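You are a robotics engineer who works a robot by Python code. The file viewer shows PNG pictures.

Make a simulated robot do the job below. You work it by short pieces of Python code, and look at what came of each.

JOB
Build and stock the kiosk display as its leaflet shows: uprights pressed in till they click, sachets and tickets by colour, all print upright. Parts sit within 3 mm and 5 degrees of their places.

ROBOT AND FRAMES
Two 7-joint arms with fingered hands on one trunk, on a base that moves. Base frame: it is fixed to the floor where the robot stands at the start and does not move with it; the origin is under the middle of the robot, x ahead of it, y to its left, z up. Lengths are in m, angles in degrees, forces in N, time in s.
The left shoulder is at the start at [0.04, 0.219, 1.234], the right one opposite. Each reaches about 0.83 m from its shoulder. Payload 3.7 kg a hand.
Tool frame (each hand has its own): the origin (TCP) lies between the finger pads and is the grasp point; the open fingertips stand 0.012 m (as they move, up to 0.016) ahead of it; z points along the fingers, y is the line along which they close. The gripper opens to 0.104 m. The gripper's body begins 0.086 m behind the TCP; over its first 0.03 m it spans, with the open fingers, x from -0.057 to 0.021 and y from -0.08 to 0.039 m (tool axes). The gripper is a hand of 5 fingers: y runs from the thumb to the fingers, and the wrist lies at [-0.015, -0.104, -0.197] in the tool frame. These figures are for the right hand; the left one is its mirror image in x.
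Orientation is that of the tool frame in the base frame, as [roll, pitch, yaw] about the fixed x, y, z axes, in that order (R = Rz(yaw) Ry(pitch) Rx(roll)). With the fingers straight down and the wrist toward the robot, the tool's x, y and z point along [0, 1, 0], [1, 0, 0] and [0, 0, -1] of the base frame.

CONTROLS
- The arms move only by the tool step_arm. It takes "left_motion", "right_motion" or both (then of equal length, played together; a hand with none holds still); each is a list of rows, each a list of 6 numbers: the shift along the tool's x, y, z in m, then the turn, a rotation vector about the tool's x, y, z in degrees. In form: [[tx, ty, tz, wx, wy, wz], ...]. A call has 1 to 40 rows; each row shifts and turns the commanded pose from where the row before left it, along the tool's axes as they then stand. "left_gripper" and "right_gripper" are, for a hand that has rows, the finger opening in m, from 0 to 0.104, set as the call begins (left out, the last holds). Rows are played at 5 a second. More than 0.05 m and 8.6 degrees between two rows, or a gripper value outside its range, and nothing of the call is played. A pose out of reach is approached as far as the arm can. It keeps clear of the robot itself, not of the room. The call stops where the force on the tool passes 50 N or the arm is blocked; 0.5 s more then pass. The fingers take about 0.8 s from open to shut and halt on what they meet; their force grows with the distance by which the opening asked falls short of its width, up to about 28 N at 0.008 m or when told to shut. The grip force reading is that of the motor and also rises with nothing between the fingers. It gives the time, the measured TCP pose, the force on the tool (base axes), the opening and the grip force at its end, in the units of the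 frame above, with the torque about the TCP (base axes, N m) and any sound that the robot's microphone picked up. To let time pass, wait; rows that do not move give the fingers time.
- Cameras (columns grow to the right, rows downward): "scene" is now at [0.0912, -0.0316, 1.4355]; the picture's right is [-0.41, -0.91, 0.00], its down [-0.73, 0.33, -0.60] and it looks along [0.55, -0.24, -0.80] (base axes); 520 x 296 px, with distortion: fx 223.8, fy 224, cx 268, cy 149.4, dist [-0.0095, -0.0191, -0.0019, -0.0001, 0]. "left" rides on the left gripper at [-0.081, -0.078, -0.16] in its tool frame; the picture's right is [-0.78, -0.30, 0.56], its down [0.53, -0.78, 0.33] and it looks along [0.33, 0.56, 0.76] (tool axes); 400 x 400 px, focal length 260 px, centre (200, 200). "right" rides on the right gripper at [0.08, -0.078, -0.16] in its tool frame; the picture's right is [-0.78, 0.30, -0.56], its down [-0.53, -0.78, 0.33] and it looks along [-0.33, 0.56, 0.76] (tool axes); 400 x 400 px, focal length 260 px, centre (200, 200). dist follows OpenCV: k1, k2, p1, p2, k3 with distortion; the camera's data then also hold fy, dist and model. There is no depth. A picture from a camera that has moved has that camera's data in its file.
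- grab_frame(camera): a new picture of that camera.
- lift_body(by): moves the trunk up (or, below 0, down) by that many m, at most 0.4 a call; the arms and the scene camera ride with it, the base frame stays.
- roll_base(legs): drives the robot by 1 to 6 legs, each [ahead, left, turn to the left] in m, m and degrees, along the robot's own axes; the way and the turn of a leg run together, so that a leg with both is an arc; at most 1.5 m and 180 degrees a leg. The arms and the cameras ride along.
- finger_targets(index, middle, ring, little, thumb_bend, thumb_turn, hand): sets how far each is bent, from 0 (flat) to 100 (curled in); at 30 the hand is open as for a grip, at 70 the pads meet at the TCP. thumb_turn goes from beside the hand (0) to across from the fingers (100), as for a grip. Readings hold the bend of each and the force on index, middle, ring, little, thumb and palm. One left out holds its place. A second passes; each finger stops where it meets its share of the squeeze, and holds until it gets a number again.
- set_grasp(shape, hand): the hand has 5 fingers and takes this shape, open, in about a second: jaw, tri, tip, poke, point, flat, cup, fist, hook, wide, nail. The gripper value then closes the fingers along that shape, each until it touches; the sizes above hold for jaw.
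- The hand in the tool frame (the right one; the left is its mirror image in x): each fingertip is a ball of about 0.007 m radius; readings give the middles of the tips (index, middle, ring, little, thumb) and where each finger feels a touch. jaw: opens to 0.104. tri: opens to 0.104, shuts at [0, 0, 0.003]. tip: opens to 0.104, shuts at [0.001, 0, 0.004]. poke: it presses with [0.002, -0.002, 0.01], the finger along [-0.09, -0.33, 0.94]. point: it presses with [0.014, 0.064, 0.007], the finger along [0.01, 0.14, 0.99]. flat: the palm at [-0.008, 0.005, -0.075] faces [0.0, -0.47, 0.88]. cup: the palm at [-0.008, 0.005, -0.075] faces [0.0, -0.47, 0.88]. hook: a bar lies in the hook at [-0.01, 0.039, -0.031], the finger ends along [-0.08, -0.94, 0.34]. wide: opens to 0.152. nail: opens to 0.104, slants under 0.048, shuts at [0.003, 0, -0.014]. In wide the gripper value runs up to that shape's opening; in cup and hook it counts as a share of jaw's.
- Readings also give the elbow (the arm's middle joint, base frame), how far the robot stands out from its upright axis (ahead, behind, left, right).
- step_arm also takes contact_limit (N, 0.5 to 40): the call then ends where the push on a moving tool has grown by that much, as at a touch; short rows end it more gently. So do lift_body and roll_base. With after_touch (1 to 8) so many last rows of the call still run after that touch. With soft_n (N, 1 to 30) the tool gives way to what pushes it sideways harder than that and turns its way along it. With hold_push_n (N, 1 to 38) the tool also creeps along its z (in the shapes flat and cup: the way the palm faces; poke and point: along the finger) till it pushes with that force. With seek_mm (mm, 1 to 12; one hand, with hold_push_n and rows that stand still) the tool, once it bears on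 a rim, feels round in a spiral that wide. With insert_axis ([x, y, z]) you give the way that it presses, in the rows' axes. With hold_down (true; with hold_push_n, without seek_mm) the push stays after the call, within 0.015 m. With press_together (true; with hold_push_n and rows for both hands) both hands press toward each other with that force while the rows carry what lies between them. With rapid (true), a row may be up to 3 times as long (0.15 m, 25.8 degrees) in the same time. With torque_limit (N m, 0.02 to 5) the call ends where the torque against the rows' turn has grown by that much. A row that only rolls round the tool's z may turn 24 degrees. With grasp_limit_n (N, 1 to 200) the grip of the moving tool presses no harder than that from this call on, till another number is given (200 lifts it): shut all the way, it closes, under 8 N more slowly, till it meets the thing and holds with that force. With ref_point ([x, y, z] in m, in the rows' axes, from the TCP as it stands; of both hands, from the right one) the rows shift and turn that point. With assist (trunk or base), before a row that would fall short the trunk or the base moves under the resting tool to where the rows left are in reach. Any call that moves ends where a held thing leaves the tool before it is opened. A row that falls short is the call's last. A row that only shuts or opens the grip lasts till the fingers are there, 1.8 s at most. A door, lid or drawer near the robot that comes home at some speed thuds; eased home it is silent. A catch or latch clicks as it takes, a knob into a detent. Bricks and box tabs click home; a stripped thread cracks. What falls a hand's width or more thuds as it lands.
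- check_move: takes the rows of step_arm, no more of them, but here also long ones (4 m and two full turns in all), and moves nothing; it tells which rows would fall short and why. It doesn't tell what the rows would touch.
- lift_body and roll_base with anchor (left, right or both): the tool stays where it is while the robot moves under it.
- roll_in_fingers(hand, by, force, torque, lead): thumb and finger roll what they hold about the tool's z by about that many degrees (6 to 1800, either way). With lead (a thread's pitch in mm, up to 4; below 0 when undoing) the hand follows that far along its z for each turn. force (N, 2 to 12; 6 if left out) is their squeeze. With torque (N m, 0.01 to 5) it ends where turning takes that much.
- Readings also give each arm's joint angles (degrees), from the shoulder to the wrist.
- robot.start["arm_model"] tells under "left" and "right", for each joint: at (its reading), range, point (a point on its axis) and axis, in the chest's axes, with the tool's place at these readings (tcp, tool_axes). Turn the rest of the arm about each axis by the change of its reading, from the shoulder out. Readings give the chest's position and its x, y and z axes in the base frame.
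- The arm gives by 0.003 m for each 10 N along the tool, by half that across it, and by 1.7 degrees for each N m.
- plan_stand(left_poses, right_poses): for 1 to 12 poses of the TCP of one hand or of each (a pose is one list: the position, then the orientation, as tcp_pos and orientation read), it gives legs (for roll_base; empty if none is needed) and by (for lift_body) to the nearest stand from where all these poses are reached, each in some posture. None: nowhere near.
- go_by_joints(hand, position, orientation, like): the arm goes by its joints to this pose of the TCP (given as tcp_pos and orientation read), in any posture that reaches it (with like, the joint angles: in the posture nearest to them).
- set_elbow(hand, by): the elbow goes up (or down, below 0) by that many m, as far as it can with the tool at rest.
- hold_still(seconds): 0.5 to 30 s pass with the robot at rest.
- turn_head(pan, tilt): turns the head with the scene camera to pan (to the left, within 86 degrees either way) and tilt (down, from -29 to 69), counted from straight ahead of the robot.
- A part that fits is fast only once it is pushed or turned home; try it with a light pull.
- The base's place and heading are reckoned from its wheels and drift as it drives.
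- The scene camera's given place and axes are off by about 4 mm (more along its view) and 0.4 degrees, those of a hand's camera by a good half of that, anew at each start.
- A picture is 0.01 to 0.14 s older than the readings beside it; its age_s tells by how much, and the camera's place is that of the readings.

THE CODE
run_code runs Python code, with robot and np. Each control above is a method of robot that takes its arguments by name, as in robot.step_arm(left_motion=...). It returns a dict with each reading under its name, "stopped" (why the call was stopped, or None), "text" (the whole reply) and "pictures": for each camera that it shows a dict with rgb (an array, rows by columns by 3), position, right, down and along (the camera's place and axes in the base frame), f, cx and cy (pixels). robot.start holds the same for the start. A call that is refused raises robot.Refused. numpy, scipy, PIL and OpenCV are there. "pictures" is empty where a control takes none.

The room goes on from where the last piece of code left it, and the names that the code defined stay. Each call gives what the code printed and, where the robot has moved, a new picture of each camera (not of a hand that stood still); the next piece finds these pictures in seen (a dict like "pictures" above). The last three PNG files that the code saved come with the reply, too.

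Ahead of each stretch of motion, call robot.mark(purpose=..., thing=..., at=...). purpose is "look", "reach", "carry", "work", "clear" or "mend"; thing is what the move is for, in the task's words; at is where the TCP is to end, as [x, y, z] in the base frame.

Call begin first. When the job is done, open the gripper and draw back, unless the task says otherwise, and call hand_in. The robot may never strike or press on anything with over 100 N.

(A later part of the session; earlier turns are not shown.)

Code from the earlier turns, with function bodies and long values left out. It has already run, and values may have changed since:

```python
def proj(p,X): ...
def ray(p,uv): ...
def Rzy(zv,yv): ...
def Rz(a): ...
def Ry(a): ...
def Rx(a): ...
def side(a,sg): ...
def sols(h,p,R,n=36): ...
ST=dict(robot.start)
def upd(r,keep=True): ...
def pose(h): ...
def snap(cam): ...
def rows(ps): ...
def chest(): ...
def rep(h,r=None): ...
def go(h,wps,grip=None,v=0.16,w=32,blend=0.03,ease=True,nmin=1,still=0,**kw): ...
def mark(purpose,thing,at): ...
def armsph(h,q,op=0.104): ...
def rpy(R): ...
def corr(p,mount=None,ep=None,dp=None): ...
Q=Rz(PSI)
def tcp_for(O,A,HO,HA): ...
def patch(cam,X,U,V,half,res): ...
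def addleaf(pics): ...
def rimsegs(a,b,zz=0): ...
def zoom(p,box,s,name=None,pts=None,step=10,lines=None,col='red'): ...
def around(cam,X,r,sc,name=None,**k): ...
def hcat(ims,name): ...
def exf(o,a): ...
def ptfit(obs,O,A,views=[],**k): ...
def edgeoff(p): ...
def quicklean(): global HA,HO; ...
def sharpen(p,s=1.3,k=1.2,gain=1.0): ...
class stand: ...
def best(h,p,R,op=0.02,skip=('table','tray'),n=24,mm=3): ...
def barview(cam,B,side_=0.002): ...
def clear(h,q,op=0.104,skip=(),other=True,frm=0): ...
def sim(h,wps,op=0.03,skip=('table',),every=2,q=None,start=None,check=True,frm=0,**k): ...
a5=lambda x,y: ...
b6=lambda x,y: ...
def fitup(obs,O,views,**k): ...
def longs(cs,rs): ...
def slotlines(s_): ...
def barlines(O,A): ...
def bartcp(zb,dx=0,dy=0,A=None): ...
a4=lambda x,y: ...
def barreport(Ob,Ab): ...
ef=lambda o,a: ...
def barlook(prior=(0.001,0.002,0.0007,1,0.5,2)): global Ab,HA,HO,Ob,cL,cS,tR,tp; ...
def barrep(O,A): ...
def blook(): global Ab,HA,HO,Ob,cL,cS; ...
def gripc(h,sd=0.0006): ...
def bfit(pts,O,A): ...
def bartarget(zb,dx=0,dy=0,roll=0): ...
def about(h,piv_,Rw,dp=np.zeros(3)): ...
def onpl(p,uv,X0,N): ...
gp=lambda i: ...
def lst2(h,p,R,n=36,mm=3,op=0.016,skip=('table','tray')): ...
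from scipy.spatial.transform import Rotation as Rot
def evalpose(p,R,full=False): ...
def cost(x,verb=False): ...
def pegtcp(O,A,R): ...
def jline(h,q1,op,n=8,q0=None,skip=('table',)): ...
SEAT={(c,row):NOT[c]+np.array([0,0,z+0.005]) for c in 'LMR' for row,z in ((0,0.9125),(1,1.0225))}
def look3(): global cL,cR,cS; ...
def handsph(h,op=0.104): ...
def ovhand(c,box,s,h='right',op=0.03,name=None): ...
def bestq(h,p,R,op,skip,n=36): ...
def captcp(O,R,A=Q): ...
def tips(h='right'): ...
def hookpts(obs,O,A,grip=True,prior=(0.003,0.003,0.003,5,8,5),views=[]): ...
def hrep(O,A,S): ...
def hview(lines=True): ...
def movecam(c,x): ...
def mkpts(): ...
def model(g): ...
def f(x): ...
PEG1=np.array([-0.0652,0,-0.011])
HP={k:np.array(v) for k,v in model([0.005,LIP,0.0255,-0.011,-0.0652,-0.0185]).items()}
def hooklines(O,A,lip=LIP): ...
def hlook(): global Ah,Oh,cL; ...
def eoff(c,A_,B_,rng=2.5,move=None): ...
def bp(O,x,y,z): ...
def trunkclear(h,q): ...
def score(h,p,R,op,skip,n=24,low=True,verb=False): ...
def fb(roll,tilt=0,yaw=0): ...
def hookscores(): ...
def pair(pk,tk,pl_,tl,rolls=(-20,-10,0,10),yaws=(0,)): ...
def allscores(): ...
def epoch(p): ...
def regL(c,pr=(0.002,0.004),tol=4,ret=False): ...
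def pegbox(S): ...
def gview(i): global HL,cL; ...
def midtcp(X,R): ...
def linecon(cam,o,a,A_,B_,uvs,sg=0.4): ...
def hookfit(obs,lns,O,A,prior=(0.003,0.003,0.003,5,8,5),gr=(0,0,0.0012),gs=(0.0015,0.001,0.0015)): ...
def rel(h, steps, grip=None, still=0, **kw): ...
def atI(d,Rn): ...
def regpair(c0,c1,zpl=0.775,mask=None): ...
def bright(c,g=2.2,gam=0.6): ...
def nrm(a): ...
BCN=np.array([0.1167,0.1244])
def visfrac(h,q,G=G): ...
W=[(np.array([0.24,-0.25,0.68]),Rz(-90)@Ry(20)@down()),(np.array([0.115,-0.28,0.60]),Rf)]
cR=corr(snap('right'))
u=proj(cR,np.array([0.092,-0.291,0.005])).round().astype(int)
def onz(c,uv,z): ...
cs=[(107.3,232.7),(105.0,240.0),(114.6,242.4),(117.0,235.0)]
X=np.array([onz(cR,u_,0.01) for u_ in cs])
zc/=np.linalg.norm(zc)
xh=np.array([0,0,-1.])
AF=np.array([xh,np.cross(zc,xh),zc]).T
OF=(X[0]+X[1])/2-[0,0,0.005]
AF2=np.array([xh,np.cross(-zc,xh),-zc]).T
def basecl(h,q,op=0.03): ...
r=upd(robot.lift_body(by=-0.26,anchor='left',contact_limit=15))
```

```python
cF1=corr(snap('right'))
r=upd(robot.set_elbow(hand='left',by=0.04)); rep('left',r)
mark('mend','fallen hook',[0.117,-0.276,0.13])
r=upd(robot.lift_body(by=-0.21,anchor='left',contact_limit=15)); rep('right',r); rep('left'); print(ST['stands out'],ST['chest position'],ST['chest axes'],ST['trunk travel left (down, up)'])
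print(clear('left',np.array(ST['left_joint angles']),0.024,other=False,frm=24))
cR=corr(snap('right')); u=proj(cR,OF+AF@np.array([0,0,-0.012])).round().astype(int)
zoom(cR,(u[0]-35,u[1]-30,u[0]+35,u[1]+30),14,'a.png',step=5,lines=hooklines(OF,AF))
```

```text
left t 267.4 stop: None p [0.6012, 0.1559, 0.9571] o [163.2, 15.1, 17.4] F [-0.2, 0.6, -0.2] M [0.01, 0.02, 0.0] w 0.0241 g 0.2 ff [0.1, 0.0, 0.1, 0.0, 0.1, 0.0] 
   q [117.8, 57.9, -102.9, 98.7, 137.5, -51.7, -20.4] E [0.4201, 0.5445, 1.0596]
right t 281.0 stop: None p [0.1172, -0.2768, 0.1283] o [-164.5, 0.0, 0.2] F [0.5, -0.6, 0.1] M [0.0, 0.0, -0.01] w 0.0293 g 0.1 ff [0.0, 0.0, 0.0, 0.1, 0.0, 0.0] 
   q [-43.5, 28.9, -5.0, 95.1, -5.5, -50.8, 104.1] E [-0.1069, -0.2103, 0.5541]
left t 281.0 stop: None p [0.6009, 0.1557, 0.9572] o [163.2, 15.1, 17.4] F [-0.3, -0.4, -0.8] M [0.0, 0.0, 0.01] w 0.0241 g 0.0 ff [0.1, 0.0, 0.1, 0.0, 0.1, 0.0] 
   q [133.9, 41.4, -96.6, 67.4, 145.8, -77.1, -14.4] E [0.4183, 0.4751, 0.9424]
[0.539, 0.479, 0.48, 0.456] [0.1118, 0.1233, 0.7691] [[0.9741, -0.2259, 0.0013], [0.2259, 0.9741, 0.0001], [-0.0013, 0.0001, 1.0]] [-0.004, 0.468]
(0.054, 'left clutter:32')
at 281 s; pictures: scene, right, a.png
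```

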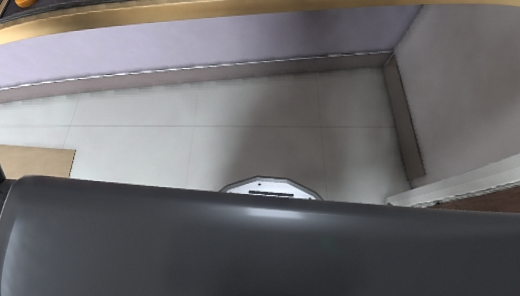

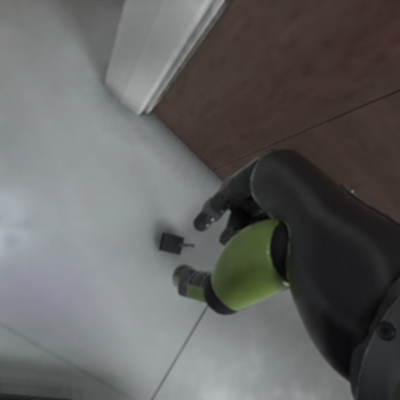

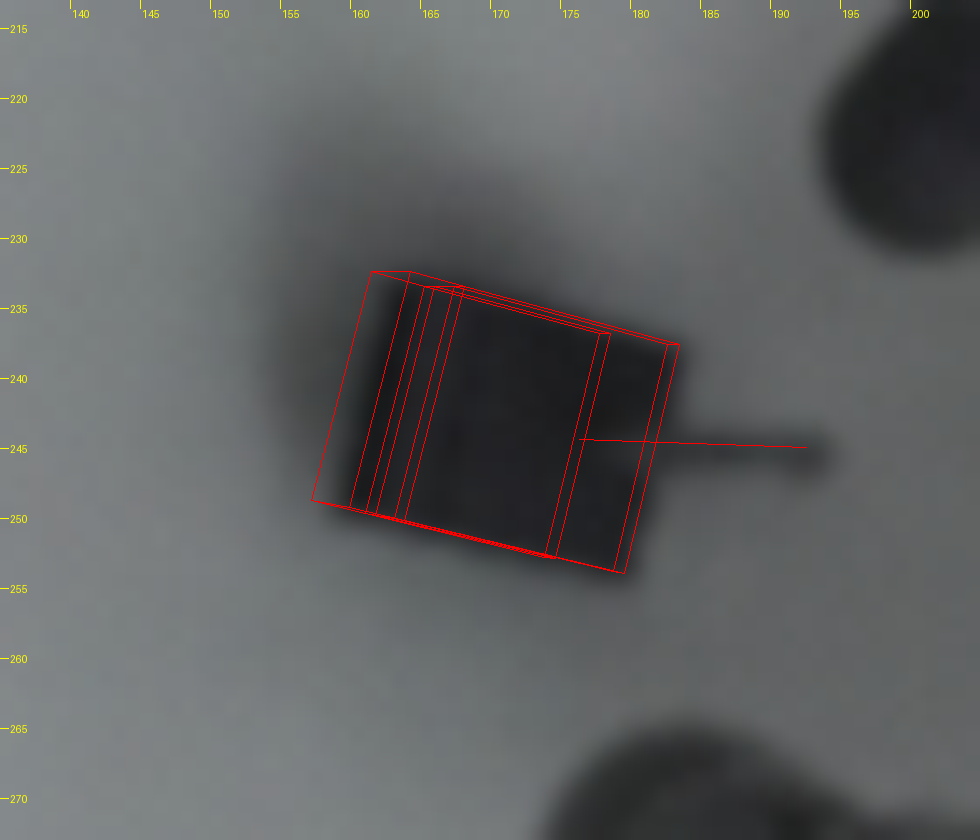

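```python
OF=OF+onz(cR,(171,243.6),0.01)-onz(cR,(170,243),0.01)
CF=OF+AF@np.array([0,0,-0.01275]); CF[2]=0.008; print(CF)
Rg0=Rzy([0,0,-1],-zc)
for lean,tl in ((8,0),(8,5),(10,3),(5,0)):
    Rg=Rg0@Ry(lean)@Rx(tl); pg=midtcp(CF,Rg)
    print(lean,tl,'peg tip in tool',(Rg.T@(OF+AF@PEG1-pg)).round(3),'tips z',(np.array([[0,0.016,0.004],[0,-0.016,0.003]])@Rg.T+pg)[:,2].round(4),'wrist',(pg+Rg@np.array([-0.015,-0.104,-0.197])).round(3))
Rg=Rg0@Ry(8); pg=midtcp(CF,Rg)
W=[(pg+[0,0,0.08],Rg),(pg+[0,0,0.02],Rg)]
q,_=sim('right',W+[(pg,Rg)],op=0.042,skip=(),v=0.08); print(basecl('right',q,0.042))
```

```text
[ 0.0915 -0.2872  0.008 ]
8 0 peg tip in tool [ 0.009 -0.003 -0.058] tips z [0.0075 0.0085] wrist [ 0.18  -0.219  0.204]
8 5 peg tip in tool [ 0.009 -0.008 -0.058] tips z [0.006  0.0098] wrist [ 0.163 -0.222  0.213]
10 3 peg tip in tool [ 0.011 -0.006 -0.058] tips z [0.0066 0.0092] wrist [ 0.168 -0.214  0.208]
5 0 peg tip in tool [ 0.006 -0.003 -0.058] tips z [0.0075 0.0085] wrist [ 0.183 -0.229  0.206]
20 rows: every row is in reach
   [ 0.117 -0.277  0.128] [-43  29  -5  95  -5 -51 104] e0.000 E [-0.11 -0.21  0.55] (0.059, 'post:2')
   [ 0.116 -0.277  0.126] [-42  26  -4  94  -7 -53 107] e0.000 E [-0.1  -0.19  0.55] (0.06, 'post:2')
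   [ 0.111 -0.279  0.12 ] [-40  21  -1  92 -11 -59 113] e0.000 E [-0.1  -0.17  0.53] (0.062, 'post:2')
   [ 0.107 -0.281  0.114] [-38  15   2  90 -15 -64 120] e0.000 E [-0.09 -0.14  0.51] (0.067, 'post:2')
   [ 0.103 -0.282  0.108] [-34  11   5  87 -17 -68 127] e0.000 E [-0.07 -0.12  0.5 ] (0.073, 'post:2')
   [ 0.098 -0.284  0.102] [-31   7   9  84 -20 -72 135] e0.000 E [-0.05 -0.11  0.49] (0.08, 'post:22')
   [ 0.094 -0.285  0.096] [-27   4  12  79 -21 -76 142] e0.000 E [-0.03 -0.1   0.48] (0.067, 'post:22')
   [ 0.091 -0.286  0.082] [-22   3  15  73 -22 -76 148] e0.000 E [-0.01 -0.1   0.47] (0.058, 'post:22')
   [ 0.091 -0.287  0.054] [-18   4  15  62 -23 -72 152] e0.000 E [ 0.02 -0.1   0.46] (0.056, 'post:22')
   [ 0.091 -0.287  0.024] [-12   5  14  49 -24 -65 156] e0.000 E [ 0.05 -0.12  0.46] (0.056, 'post:22')
   [ 0.091 -0.287  0.011] [ -9   5  14  42 -25 -61 158] e0.000 E [ 0.06 -0.12  0.46] (0.056, 'post:22')
(-0.005, 28)
at 281 s; pictures: scene
```

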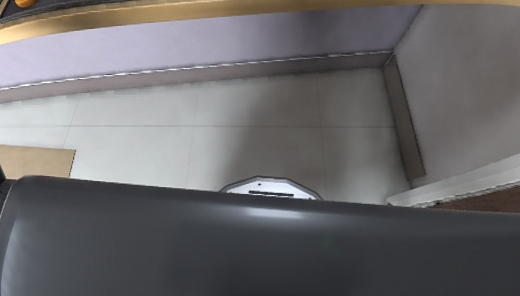

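```python
Rg=Rg0@Ry(6.5)@Rx(-1); pg=midtcp(CF,Rg)-0.0015*Rg[:,0]
mark('mend','fallen hook',pg)
W=[(pg+[0,0,0.082],Rg),(pg+[0,0,0.018],Rg)]
r=go('right',W,grip=0.042,v=0.08,blend=0.012)
def fview(O,A):
    global cR
    cR=corr(snap('right')); T=tips(); print('tips in hook frame',((T-O)@A*1e3)[[0,4,1]].round(1),'z',T[[0,4],2].round(4),ST['right_finger forces'])
    u=proj(cR,O+A@np.array([0,0,-0.012])).round().astype(int)
    hcat([zoom(cR,(u[0]-45,u[1]-45,u[0]+45,u[1]+45),10,step=10,lines=hooklines(O,A),pts=T[[0,4]]),zoom(cR,(u[0]-45,u[1]-45,u[0]+45,u[1]+45),10,step=10)],'a.png')
fview(OF,AF)
```

```text
right t 285.7 stop: None p [0.0881, -0.2855, 0.0324] o [179.2, -7.0, -75.4] F [-0.1, 0.3, -1.1] M [-0.03, -0.02, 0.0] w 0.0409 g 0.0 ff [0.0, 0.0, 0.0, 0.0, 0.0, 0.0] 
   q [-15.2, 7.5, 8.2, 54.5, -17.7, -69.8, 156.9] E [0.0296, -0.1263, 0.4575]
   >> right joints allow a turn about the tool's z of: [140.0, -20.0]
tips in hook frame [[-24.3   2.1 -43.6]
 [-23.4   1.3  12.6]
 [-73.   17.3 -10.3]] z [0.0293 0.0284] [0.0, 0.0, 0.0, 0.0, 0.0, 0.0]
at 286 s; pictures: scene, right, a.png
```

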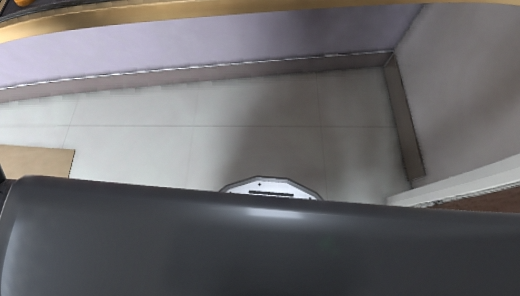

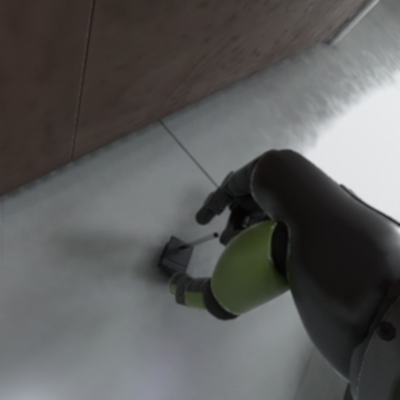

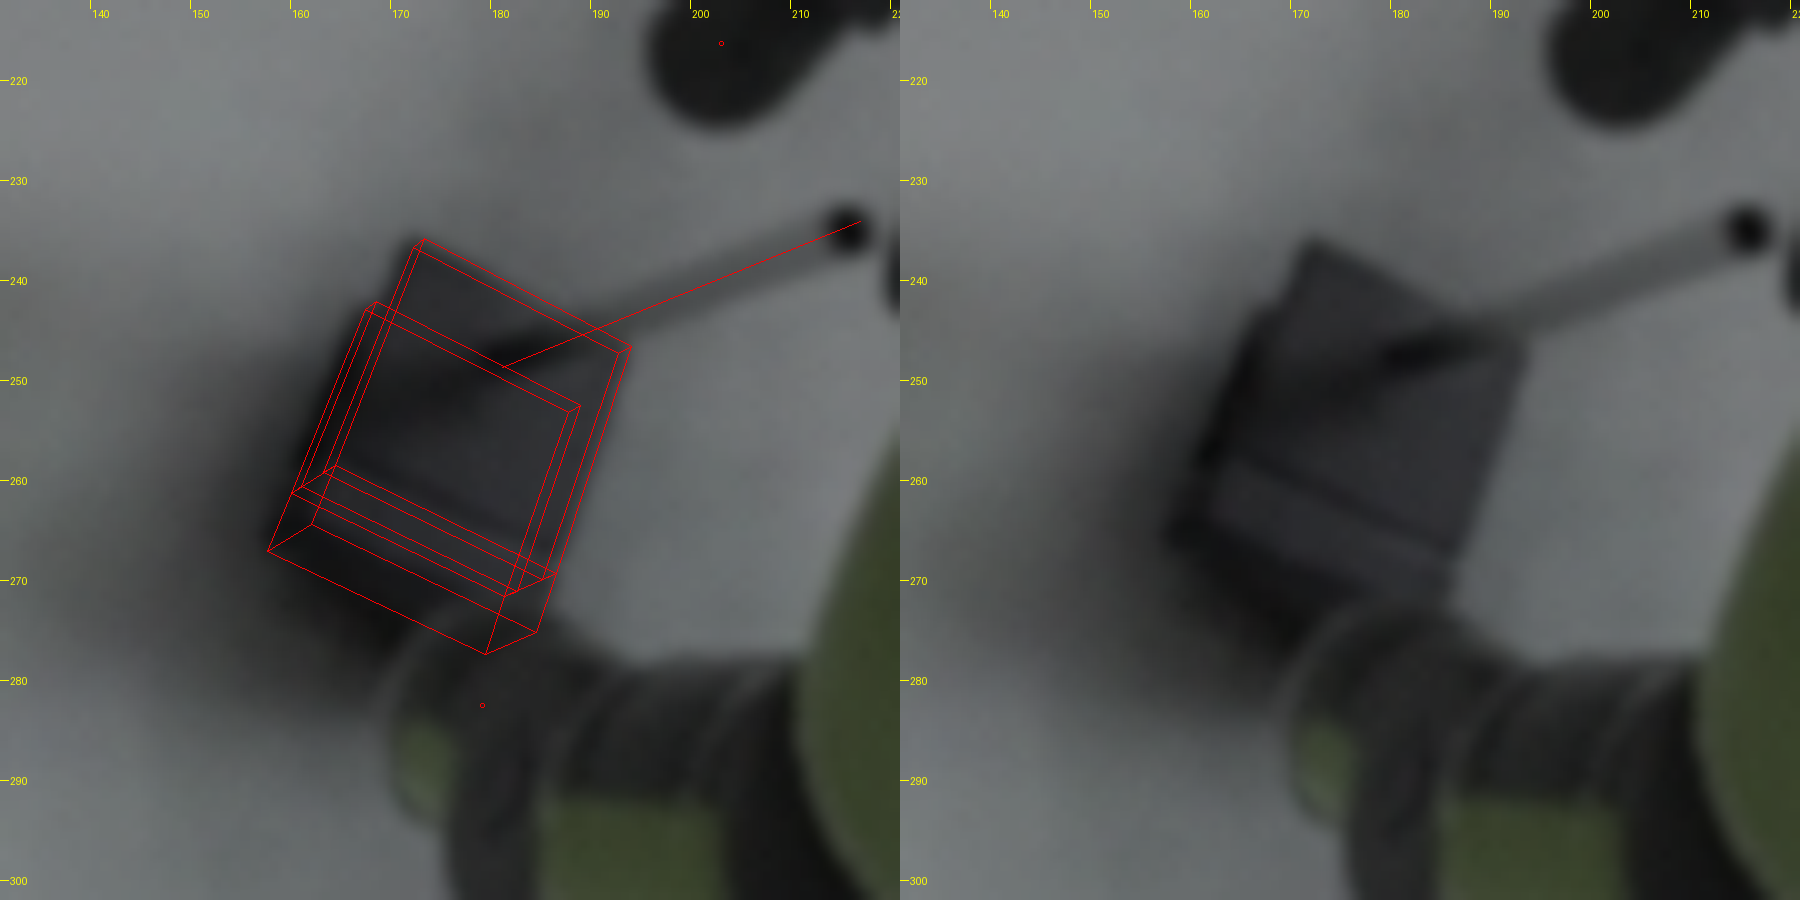

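```python
p,R=pose('right')
r=go('right',[(p+0.0027*zc-[0,0,0.008],R),(p+0.0027*zc-[0,0,0.0225],R)],v=0.02,blend=0.003,contact_limit=2.5)
print(ST['right_touch']); fview(OF,AF)
```

```text
right t 288.1 stop: stopped in row 9 (right hand): the force on the tool changed by as much as was asked; the commanded pose now lies on the row's line, as far along as the tool got p [0.0921, -0.2846, 0.0112] o [179.4, -7.0, -75.4] F [0.1, 0.4, 1.6] M [0.03, -0.05, 0.0] w 0.041 g 0.1 ff [0.0, 0.0, 0.0, 0.0, 2.1, 0.1] 
   q [-10.1, 7.6, 7.7, 43.9, -19.0, -64.4, 159.0] E [0.0557, -0.1332, 0.4531]
   >> right joints allow a turn about the tool's z of: [110.0, -20.0]
   >> stopped in row 9 (right hand): the force on the tool changed by as much as was asked; the commanded pose now lies on the row's line, as far along as the tool got
[None, None, None, None, [-0.0063, -0.0301, 0.0117]]
tips in hook frame [[ -3.    2.  -39.5]
 [ -2.3   1.2  16.8]
 [-51.8  17.1  -6.4]] z [0.008  0.0073] [0.0, 0.0, 0.0, 0.0, 2.1, 0.1]
at 288 s; pictures: scene, right, a.png
```

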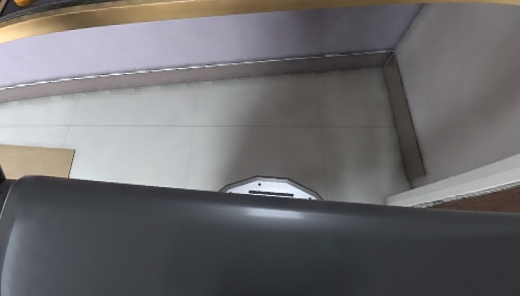

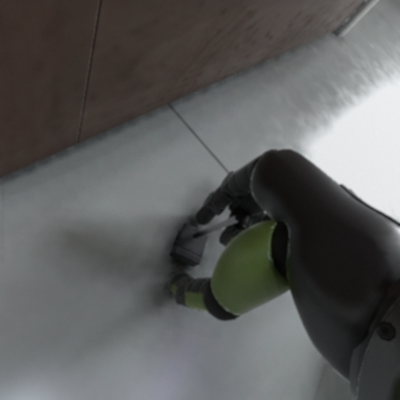

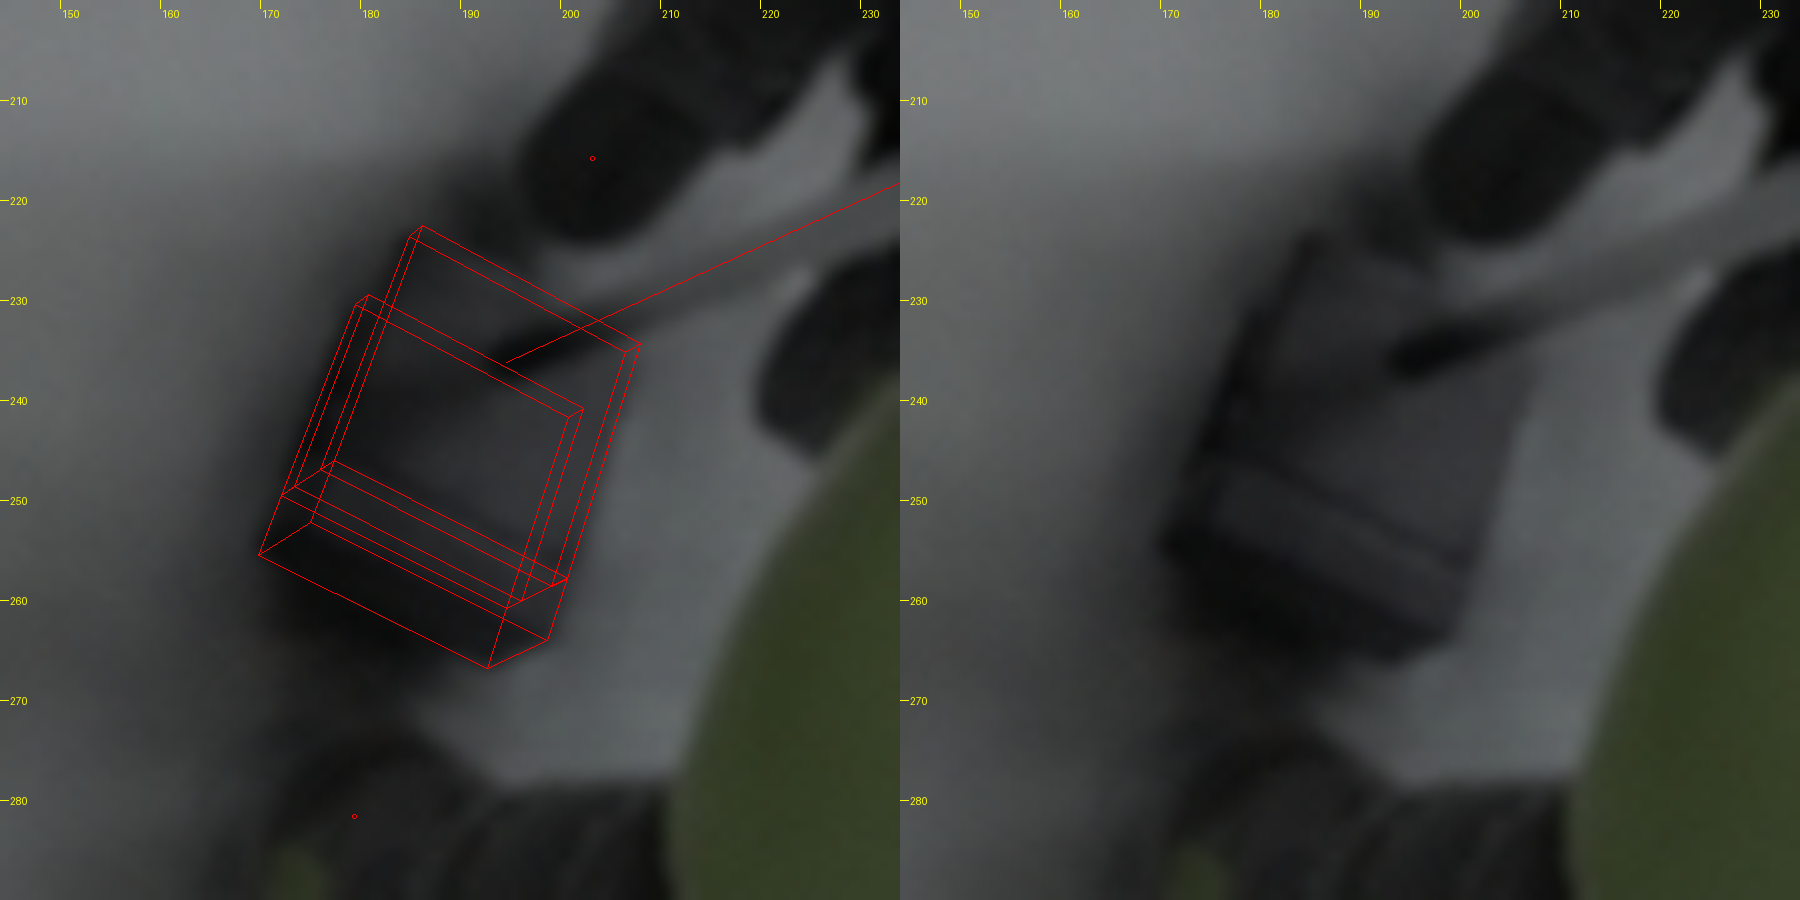

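```python
p,R=pose('right'); T=tips()
R2=R@Rx(1.2); p2=T[4]+R2@(R.T@(p-T[4]))-0.001*zc
print((R2@np.array(ST['right_fingertips'][0])+p2-T[0])*1e3)
rw=rows([(p,R),(p2,R2)])+[[0.]*6]*8
r=upd(robot.step_arm(right_motion=rw,right_gripper=0.0,grasp_limit_n=6)); rep('right',r); print(ST['right_mean force'],ST['right_touch'],ST['right_fingertips'])
fview(OF,AF)
```

```text
[-0.9339 -0.3986 -1.1703]
right t 290.2 stop: None p [0.0912, -0.283, 0.0121] o [-179.9, -6.8, -75.2] F [0.1, 0.6, 1.8] M [0.01, -0.02, 0.0] w 0.0169 g 5.6 ff [6.7, 0.0, 0.0, 0.0, 8.3, 0.0] 
   q [-11.0, 7.7, 7.8, 45.1, -18.5, -63.9, 158.3] E [0.0509, -0.1348, 0.4538]
   >> right joints allow a turn about the tool's z of: [100.0, -20.0]
[0.98, 0.09, 1.97] [[0.0017, 0.0105, 0.003], None, None, None, [-0.0008, -0.0144, 0.0042]] [[0.0005, 0.0132, 0.0033], [-0.0087, -0.003, -0.0554], [-0.0251, -0.0056, -0.0637], [-0.0351, -0.0074, -0.0695], [-0.0004, -0.0189, 0.0025]]
tips in hook frame [[ -3.9   3.3 -25.1]
 [ -4.6   4.2   7. ]
 [-61.1  19.3  -9. ]] z [0.0089 0.0096] [6.7, 0.0, 0.0, 0.0, 8.3, 0.0]
at 290 s; pictures: scene, right, a.png
```

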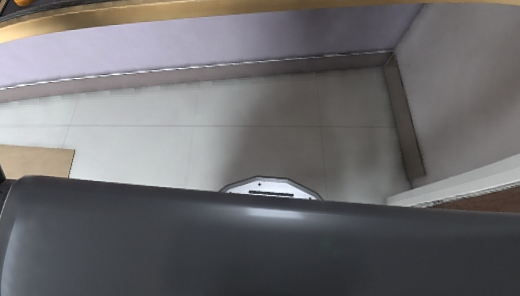

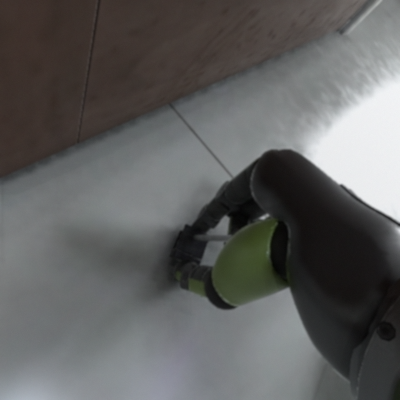

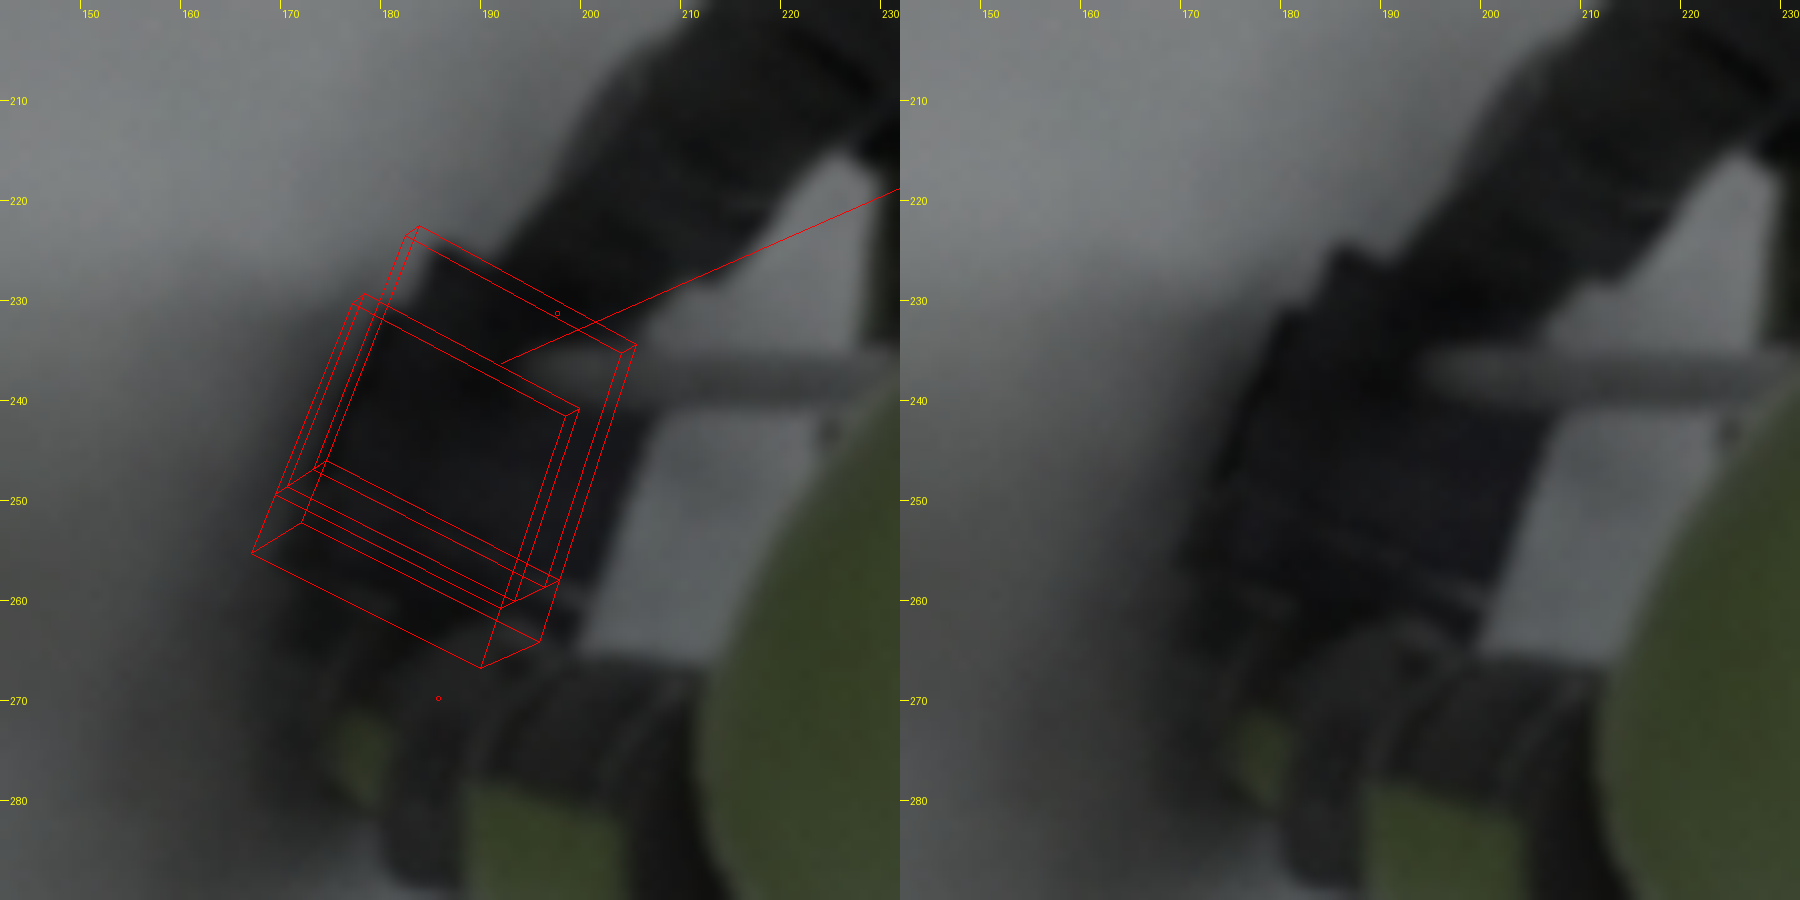

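```python
p,R=pose('right')
r=go('right',[(p+[0,0,0.008],R)],v=0.02,still=3); print(ST['right_touch'],ST['right_fingertips'])
fview(OF+[0,0,0.008],AF)
zoom(bright(cR),(150,190,290,300),8,'b.png')
```

```text
right t 291.7 stop: None p [0.0899, -0.2862, 0.018] o [-179.9, -6.8, -75.2] F [0.0, -0.5, 0.2] M [-0.03, -0.02, -0.03] w 0.0163 g 5.9 ff [6.7, 0.0, 0.1, 0.0, 6.2, 0.0] 
   q [-12.5, 7.7, 8.2, 48.5, -18.1, -65.7, 157.5] E [0.0462, -0.1306, 0.4558]
   >> right joints allow a turn about the tool's z of: [130.0, -20.0]
[[0.0012, 0.011, 0.0023], None, None, None, [0.0015, -0.0142, 0.0021]] [[0.0005, 0.0132, 0.0033], [-0.0092, -0.0027, -0.0591], [-0.0248, -0.0055, -0.0648], [-0.0378, -0.0057, -0.0697], [0.0013, -0.0192, 0.0031]]
tips in hook frame [[ -1.8   0.5 -27.2]
 [ -2.1  -0.3   5.2]
 [-62.6  17.5 -11.4]] z [0.0148 0.0151] [6.7, 0.0, 0.1, 0.0, 6.2, 0.0]
at 292 s; pictures: scene, right, a.png, b.png
```

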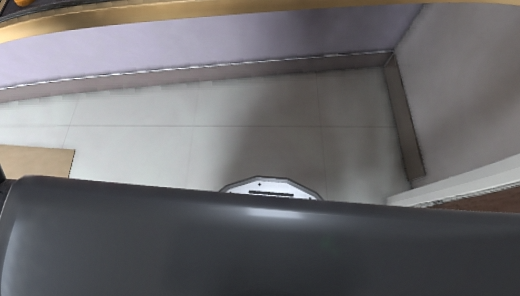

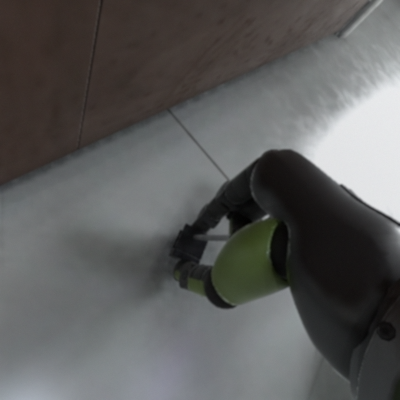

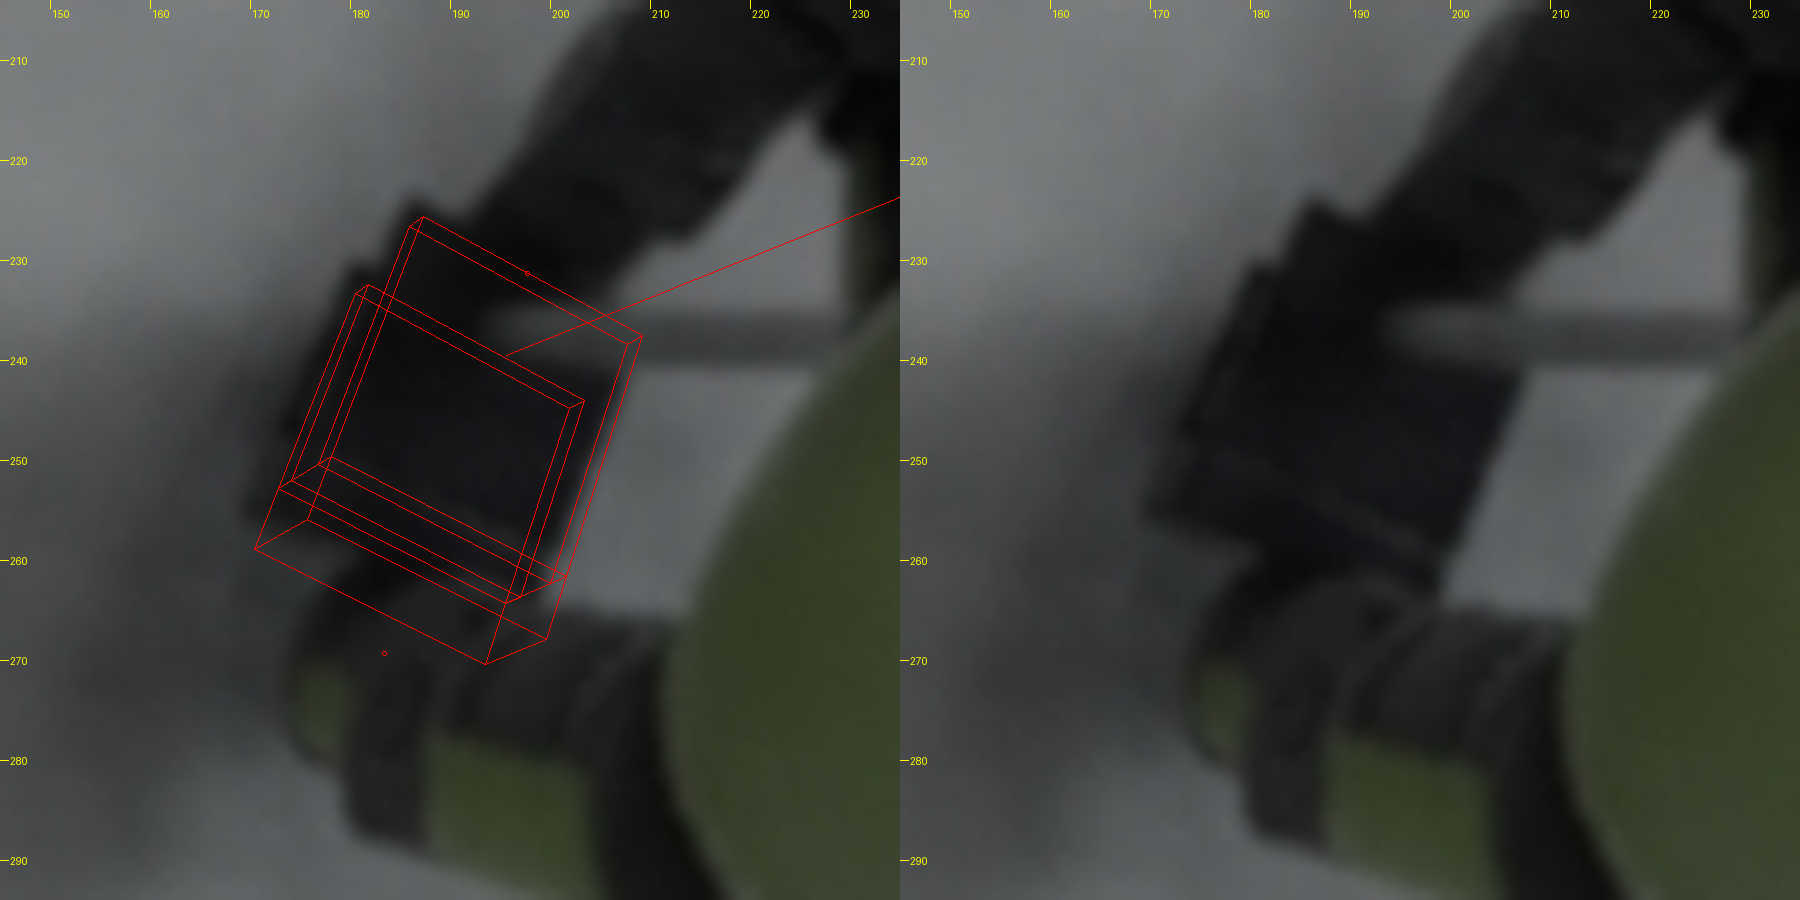

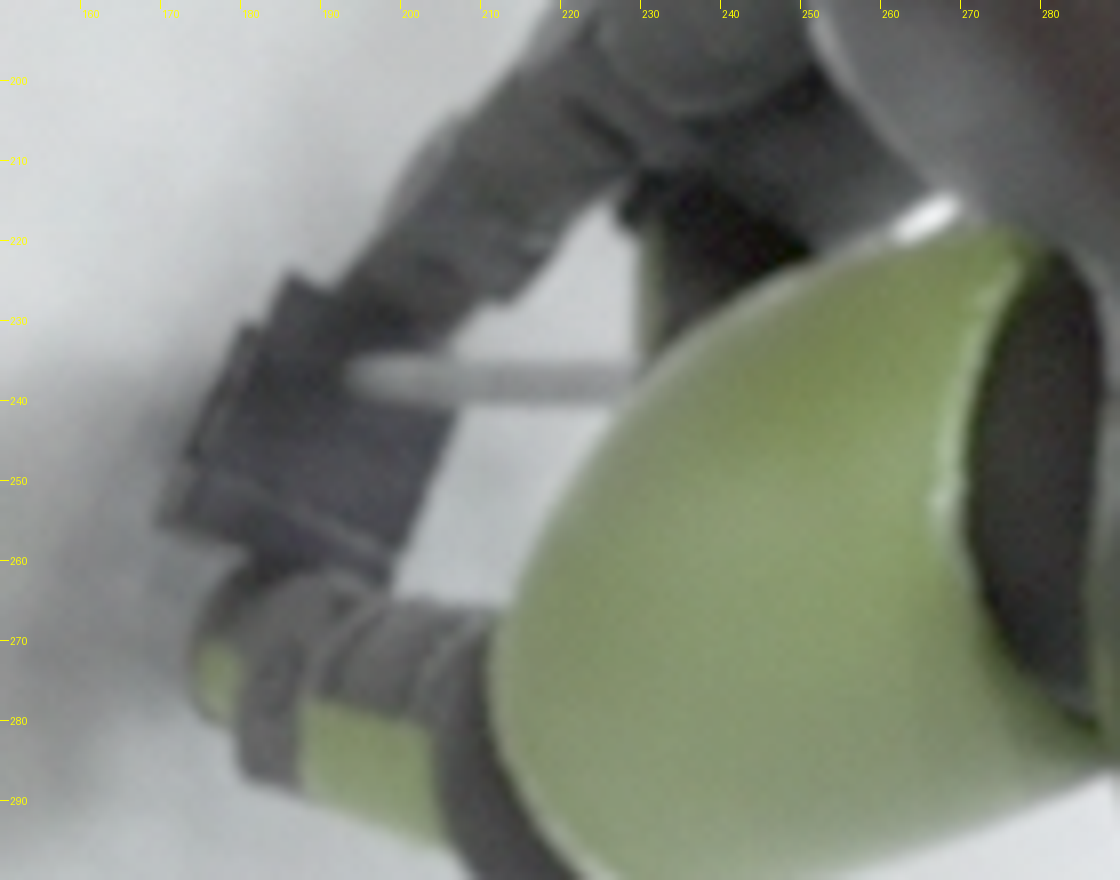

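```python
p,R=pose('right')
HP['lBLo']=np.array([0.005,-0.01,-0.022])
obs=[(cR,{'pBR':(186.2,223.6),'lBR':(179.5,230.0),'TRb':(169.2,255.3),'root':(195.3,237.5),'pBL':(209,236)})]
lns=[(cR,HP['root'],HP['tip'],[(205,237.6),(215,237.8),(226,238)]),(cR,HP['TL'],HP['pBL'],[(207.2,242),(199.8,262)]),(cR,HP['TRb'],HP['TLb'],[(179,259)])]
A0=AF@Ry(0); 
for sgn in (20,-20):
    print(sgn,proj(cR,OF+[0,0,0.008]+AF@Ry(sgn)@PEG1))
o_,a_=hookfit(obs,lns,OF+[0,0,0.006],AF@Ry(15),prior=(0.003,0.003,0.003,10,15,10),gr=(-0.002,0,-0.0105),gs=(0.002,0.004,0.002))
print(Rot.from_matrix(AF.T@a_).as_euler('xyz',degrees=True).round(1)); T=tips(); print(((T-o_)@a_*1e3)[[0,4]].round(1))
HO=R.T@(o_-p); HA=R.T@a_
zoom(bright(cR),(150,190,290,300),8,'b.png',lines=hooklines(o_,a_),pts=T[[0,4]])
def lying(c):
    c=np.array(c,float); c/=np.linalg.norm(c); xh=np.array([0,0,-1.]); return np.array([xh,np.cross(c,xh),c]).T
def lst3(p_,R_,op=0.02,skip=('table','tray','dbase')):
    C,Rc=chest(); so=sols('right',Rc.T@(np.array(p_)-C),Rc.T@R_,24); so.sort(key=lambda x:x[0][2])
    for q,m,E,W in so:
        if m>3 and abs(q[2])<95 and abs(q[1])<80 and E[2]<0.0 and trunkclear('right',q)>0.0:
            cl=clear('right',q,op,skip=skip,other=False)
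            if cl[0]>0.0: print('   ',np.round(q).astype(int),int(m),(Rc@E+C).round(2),cl,round(trunkclear('right',q),3))
with stand(dz=0.466):
    for nm,c_,O_ in (('i',Q@[-1,0,0],[0.48,-0.236,0.771]),('iii',Q@[0,-1,0],[0.492,-0.198,0.783])):
        A_=lying(c_); p_,R_=tcp_for(O_,A_,HO,HA); print(nm,'set',p_.round(3),np.round(rpy(R_))); lst3(p_,R_,skip=('table','tray','dbase','hook1','hook2'))
        R_=A_@side(72,1); p_=midtcp(np.array(O_)+A_@np.array([-0.0015,0,-0.0025]),R_); print(nm,'regrasp',p_.round(3),np.round(rpy(R_))); lst3(p_,R_,skip=('table','tray','dbase','hook1','hook2'))
    R_=Q@side(72,1); p_=midtcp(SEAT[('R',0)]+[0,0,0.01],R_); print('place'); lst3(p_,R_,skip=('barL','upR'))
```

```text
20 [230.8292 259.4497]
-20 [240.4077 196.8416]
fit mm [ 0.4 -0.9 -1.7] deg [-1.62 -5.15 -2.13] sd [1.5 0.5 0.4] [1.35 1.92 3.89] rms 1.12 n 25
[ 1.9 -0.3  2.  -1.   0.5  1.5 -0.4  0.4  0.4 -2.  -0.4 -0.1  0.2  1.2  0.9 -3.6 -0.2  0.3  0.3]
[-2.1  9.8 -2.1]
[[  0.6   2.3 -25.7]
 [ -5.2   0.2   6.1]]
i set [ 0.493 -0.239  0.776] [-170.   -5.   85.]
    [ 23  49 -44  96  43 -56  28] 48 [ 0.14 -0.34  1.04] (0.001, 'post:32') 0.26
    [  23   49  -44   96 -137   56 -152] 20 [ 0.14 -0.34  1.04] (0.001, 'post:32') 0.259
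    [ 14  40 -27  96  38 -63  18] 48 [ 0.13 -0.31  1.  ] (0.037, 'post:32') 0.234
    [  14   40  -27   96 -142   63 -162] 10 [ 0.13 -0.31  1.  ] (0.037, 'post:32') 0.234
    [ 10  30 -14  96  33 -70   8] 44 [ 0.13 -0.26  0.96] (0.038, 'tickets:1') 0.197
    [  8  20  -3  96  26 -76  -2] 39 [ 0.14 -0.21  0.94] (0.038, 'tickets:1') 0.147
    [  9   9   8  96  19 -80 -13] 31 [ 0.15 -0.16  0.93] (0.038, 'tickets:1') 0.095
    [ 11  -2  18  96  11 -83 -24] 21 [ 0.18 -0.11  0.93] (0.038, 'tickets:1') 0.047
    [ 15 -11  29  96   2 -84 -36] 11 [ 0.21 -0.07  0.94] (0.037, 'tickets:1') 0.015
i regrasp [ 0.481 -0.237  0.776] [180. -18.  -2.]
    [ 48  43 -90 102  20 -94 156] 16 [ 0.23 -0.34  1.07] (0.009, 'post:32') 0.197
    [  48   43  -90  102 -160   94  -24] 3 [ 0.23 -0.34  1.07] (0.009, 'post:32') 0.197
    [ 33  41 -70 102   9 -97 144] 18 [ 0.2  -0.32  1.03] (0.025, 'post:32') 0.194
    [ 21  36 -52 102  -1 -98 132] 17 [ 0.17 -0.29  0.99] (0.047, 'upR:22') 0.177
    [ 12  28 -37 102 -11 -96 120] 18 [ 0.14 -0.25  0.96] (0.047, 'upR:22') 0.152
    [  5  18 -25 102 -21 -93 108] 22 [ 0.13 -0.2   0.93] (0.047, 'upR:22') 0.117
    [  5  18 -25 102 159  93 -72] 5 [ 0.13 -0.2   0.93] (0.047, 'upR:22') 0.117
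    [  2   7 -14 102 -30 -88  98] 27 [ 0.12 -0.14  0.92] (0.047, 'upR:22') 0.071
    [  2   7 -14 102 150  88 -82] 14 [ 0.12 -0.14  0.92] (0.047, 'upR:22') 0.071
    [  0  -4  -4 102 -38 -81  88] 19 [ 0.12 -0.08  0.92] (0.047, 'upR:22') 0.017
    [  0  -4  -4 102 142  81 -92] 19 [ 0.12 -0.08  0.92] (0.047, 'upR:22') 0.017
iii set [ 0.495 -0.185  0.788] [-170.   -5.  175.]
    [ 63  43 -92  75 105 -60 -75] 54 [ 0.27 -0.34  1.12] (0.002, 'post:32') 0.292
    [ 63  43 -92  75 -75  60 105] 54 [ 0.27 -0.34  1.12] (0.002, 'post:32') 0.292
    [ 52  41 -72  75  93 -69 -73] 45 [ 0.25 -0.33  1.08] (0.011, 'post:32') 0.278
    [ 52  41 -72  75 -87  69 107] 45 [ 0.25 -0.33  1.08] (0.011, 'post:32') 0.278
    [ 41  37 -53  75  82 -79 -74] 36 [ 0.24 -0.31  1.05] (0.019, 'upR:17') 0.256
    [ 41  37 -53  75 -98  79 106] 36 [ 0.24 -0.31  1.05] (0.019, 'upR:17') 0.256
    [ 34  31 -37  75  70 -88 -76] 27 [ 0.23 -0.29  1.01] (0.019, 'upR:17') 0.227
    [  34   31  -37   75 -110   88  104] 27 [ 0.23 -0.29  1.01] (0.019, 'upR:17') 0.227
    [ 29  24 -23  75  58 -96 -80] 18 [ 0.23 -0.25  0.99] (0.019, 'upR:17') 0.192
    [  29   24  -23   75 -122   96  100] 18 [ 0.23 -0.25  0.99] (0.019, 'upR:17') 0.192
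    [  26   15  -10   75   46 -104  -86] 11 [ 0.23 -0.21  0.97] (0.019, 'upR:17') 0.155
    [  26   15  -10   75 -134  104   94] 11 [ 0.23 -0.21  0.97] (0.018, 'upR:17') 0.155
    [  26    6    3   75   32 -110  -94] 5 [ 0.24 -0.17  0.96] (0.019, 'upR:17') 0.12
    [  26    6    3   75 -148  110   86] 5 [ 0.24 -0.17  0.96] (0.018, 'upR:17') 0.12
iii regrasp [ 0.493 -0.197  0.788] [180. -18.  88.]
    [  6  42 -23 100  49 -48  15] 44 [ 0.1  -0.31  1.  ] (0.036, 'post:32') 0.23
    [   6   42  -23  100 -131   48 -165] 7 [ 0.1  -0.31  1.  ] (0.036, 'post:32') 0.23
    [  2  31 -11 100  46 -57   5] 44 [ 0.09 -0.26  0.96] (0.043, 'upR:2') 0.196
    [  1  21   0 100  42 -65  -4] 43 [ 0.1  -0.21  0.94] (0.043, 'upR:2') 0.149
    [  2  10  10 100  36 -73 -14] 32 [ 0.12 -0.16  0.92] (0.042, 'upR:2') 0.094
    [   2   10   10  100 -144   73  166] 6 [ 0.12 -0.16  0.92] (0.042, 'upR:2') 0.094
    [  5  -1  20 100  29 -79 -24] 21 [ 0.14 -0.11  0.92] (0.042, 'upR:2') 0.041
    [   5   -1   20  100 -151   79  156] 13 [ 0.14 -0.11  0.92] (0.042, 'upR:2') 0.041
place
    [  19   49  -42  106   90  -15 -122] 38 [ 0.13 -0.34  1.03] (0.003, 'post:32') 0.236
    [ 19  49 -42 106 -90  15  58] 38 [ 0.13 -0.34  1.03] (0.003, 'post:32') 0.236
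    [  10   39  -26  106   83  -27 -124] 38 [ 0.12 -0.3   0.99] (0.023, 'barU:10') 0.213
    [ 10  39 -26 106 -97  27  56] 38 [ 0.12 -0.3   0.99] (0.023, 'barU:10') 0.213
    [   5   29  -14  106   78  -40 -128] 38 [ 0.11 -0.25  0.96] (0.023, 'barU:10') 0.179
    [   5   29  -14  106 -102   40   52] 38 [ 0.11 -0.25  0.96] (0.023, 'barU:10') 0.179
    [   4   17   -3  106   73  -52 -132] 38 [ 0.12 -0.2   0.93] (0.023, 'barU:10') 0.131
    [   4   17   -3  106 -107   52   48] 38 [ 0.12 -0.2   0.93] (0.023, 'barU:10') 0.131
    [   4    6    6  106   67  -63 -137] 28 [ 0.13 -0.14  0.92] (0.023, 'barU:10') 0.072
    [   4    6    6  106 -113   63   43] 28 [ 0.13 -0.14  0.92] (0.023, 'barU:10') 0.072
    [   6   -6   16  106   60  -74 -143] 17 [ 0.16 -0.08  0.92] (0.023, 'barU:10') 0.016
    [   6   -6   16  106 -120   74   37] 17 [ 0.16 -0.08  0.92] (0.023, 'barU:10') 0.016
at 292 s; pictures: b.png
```

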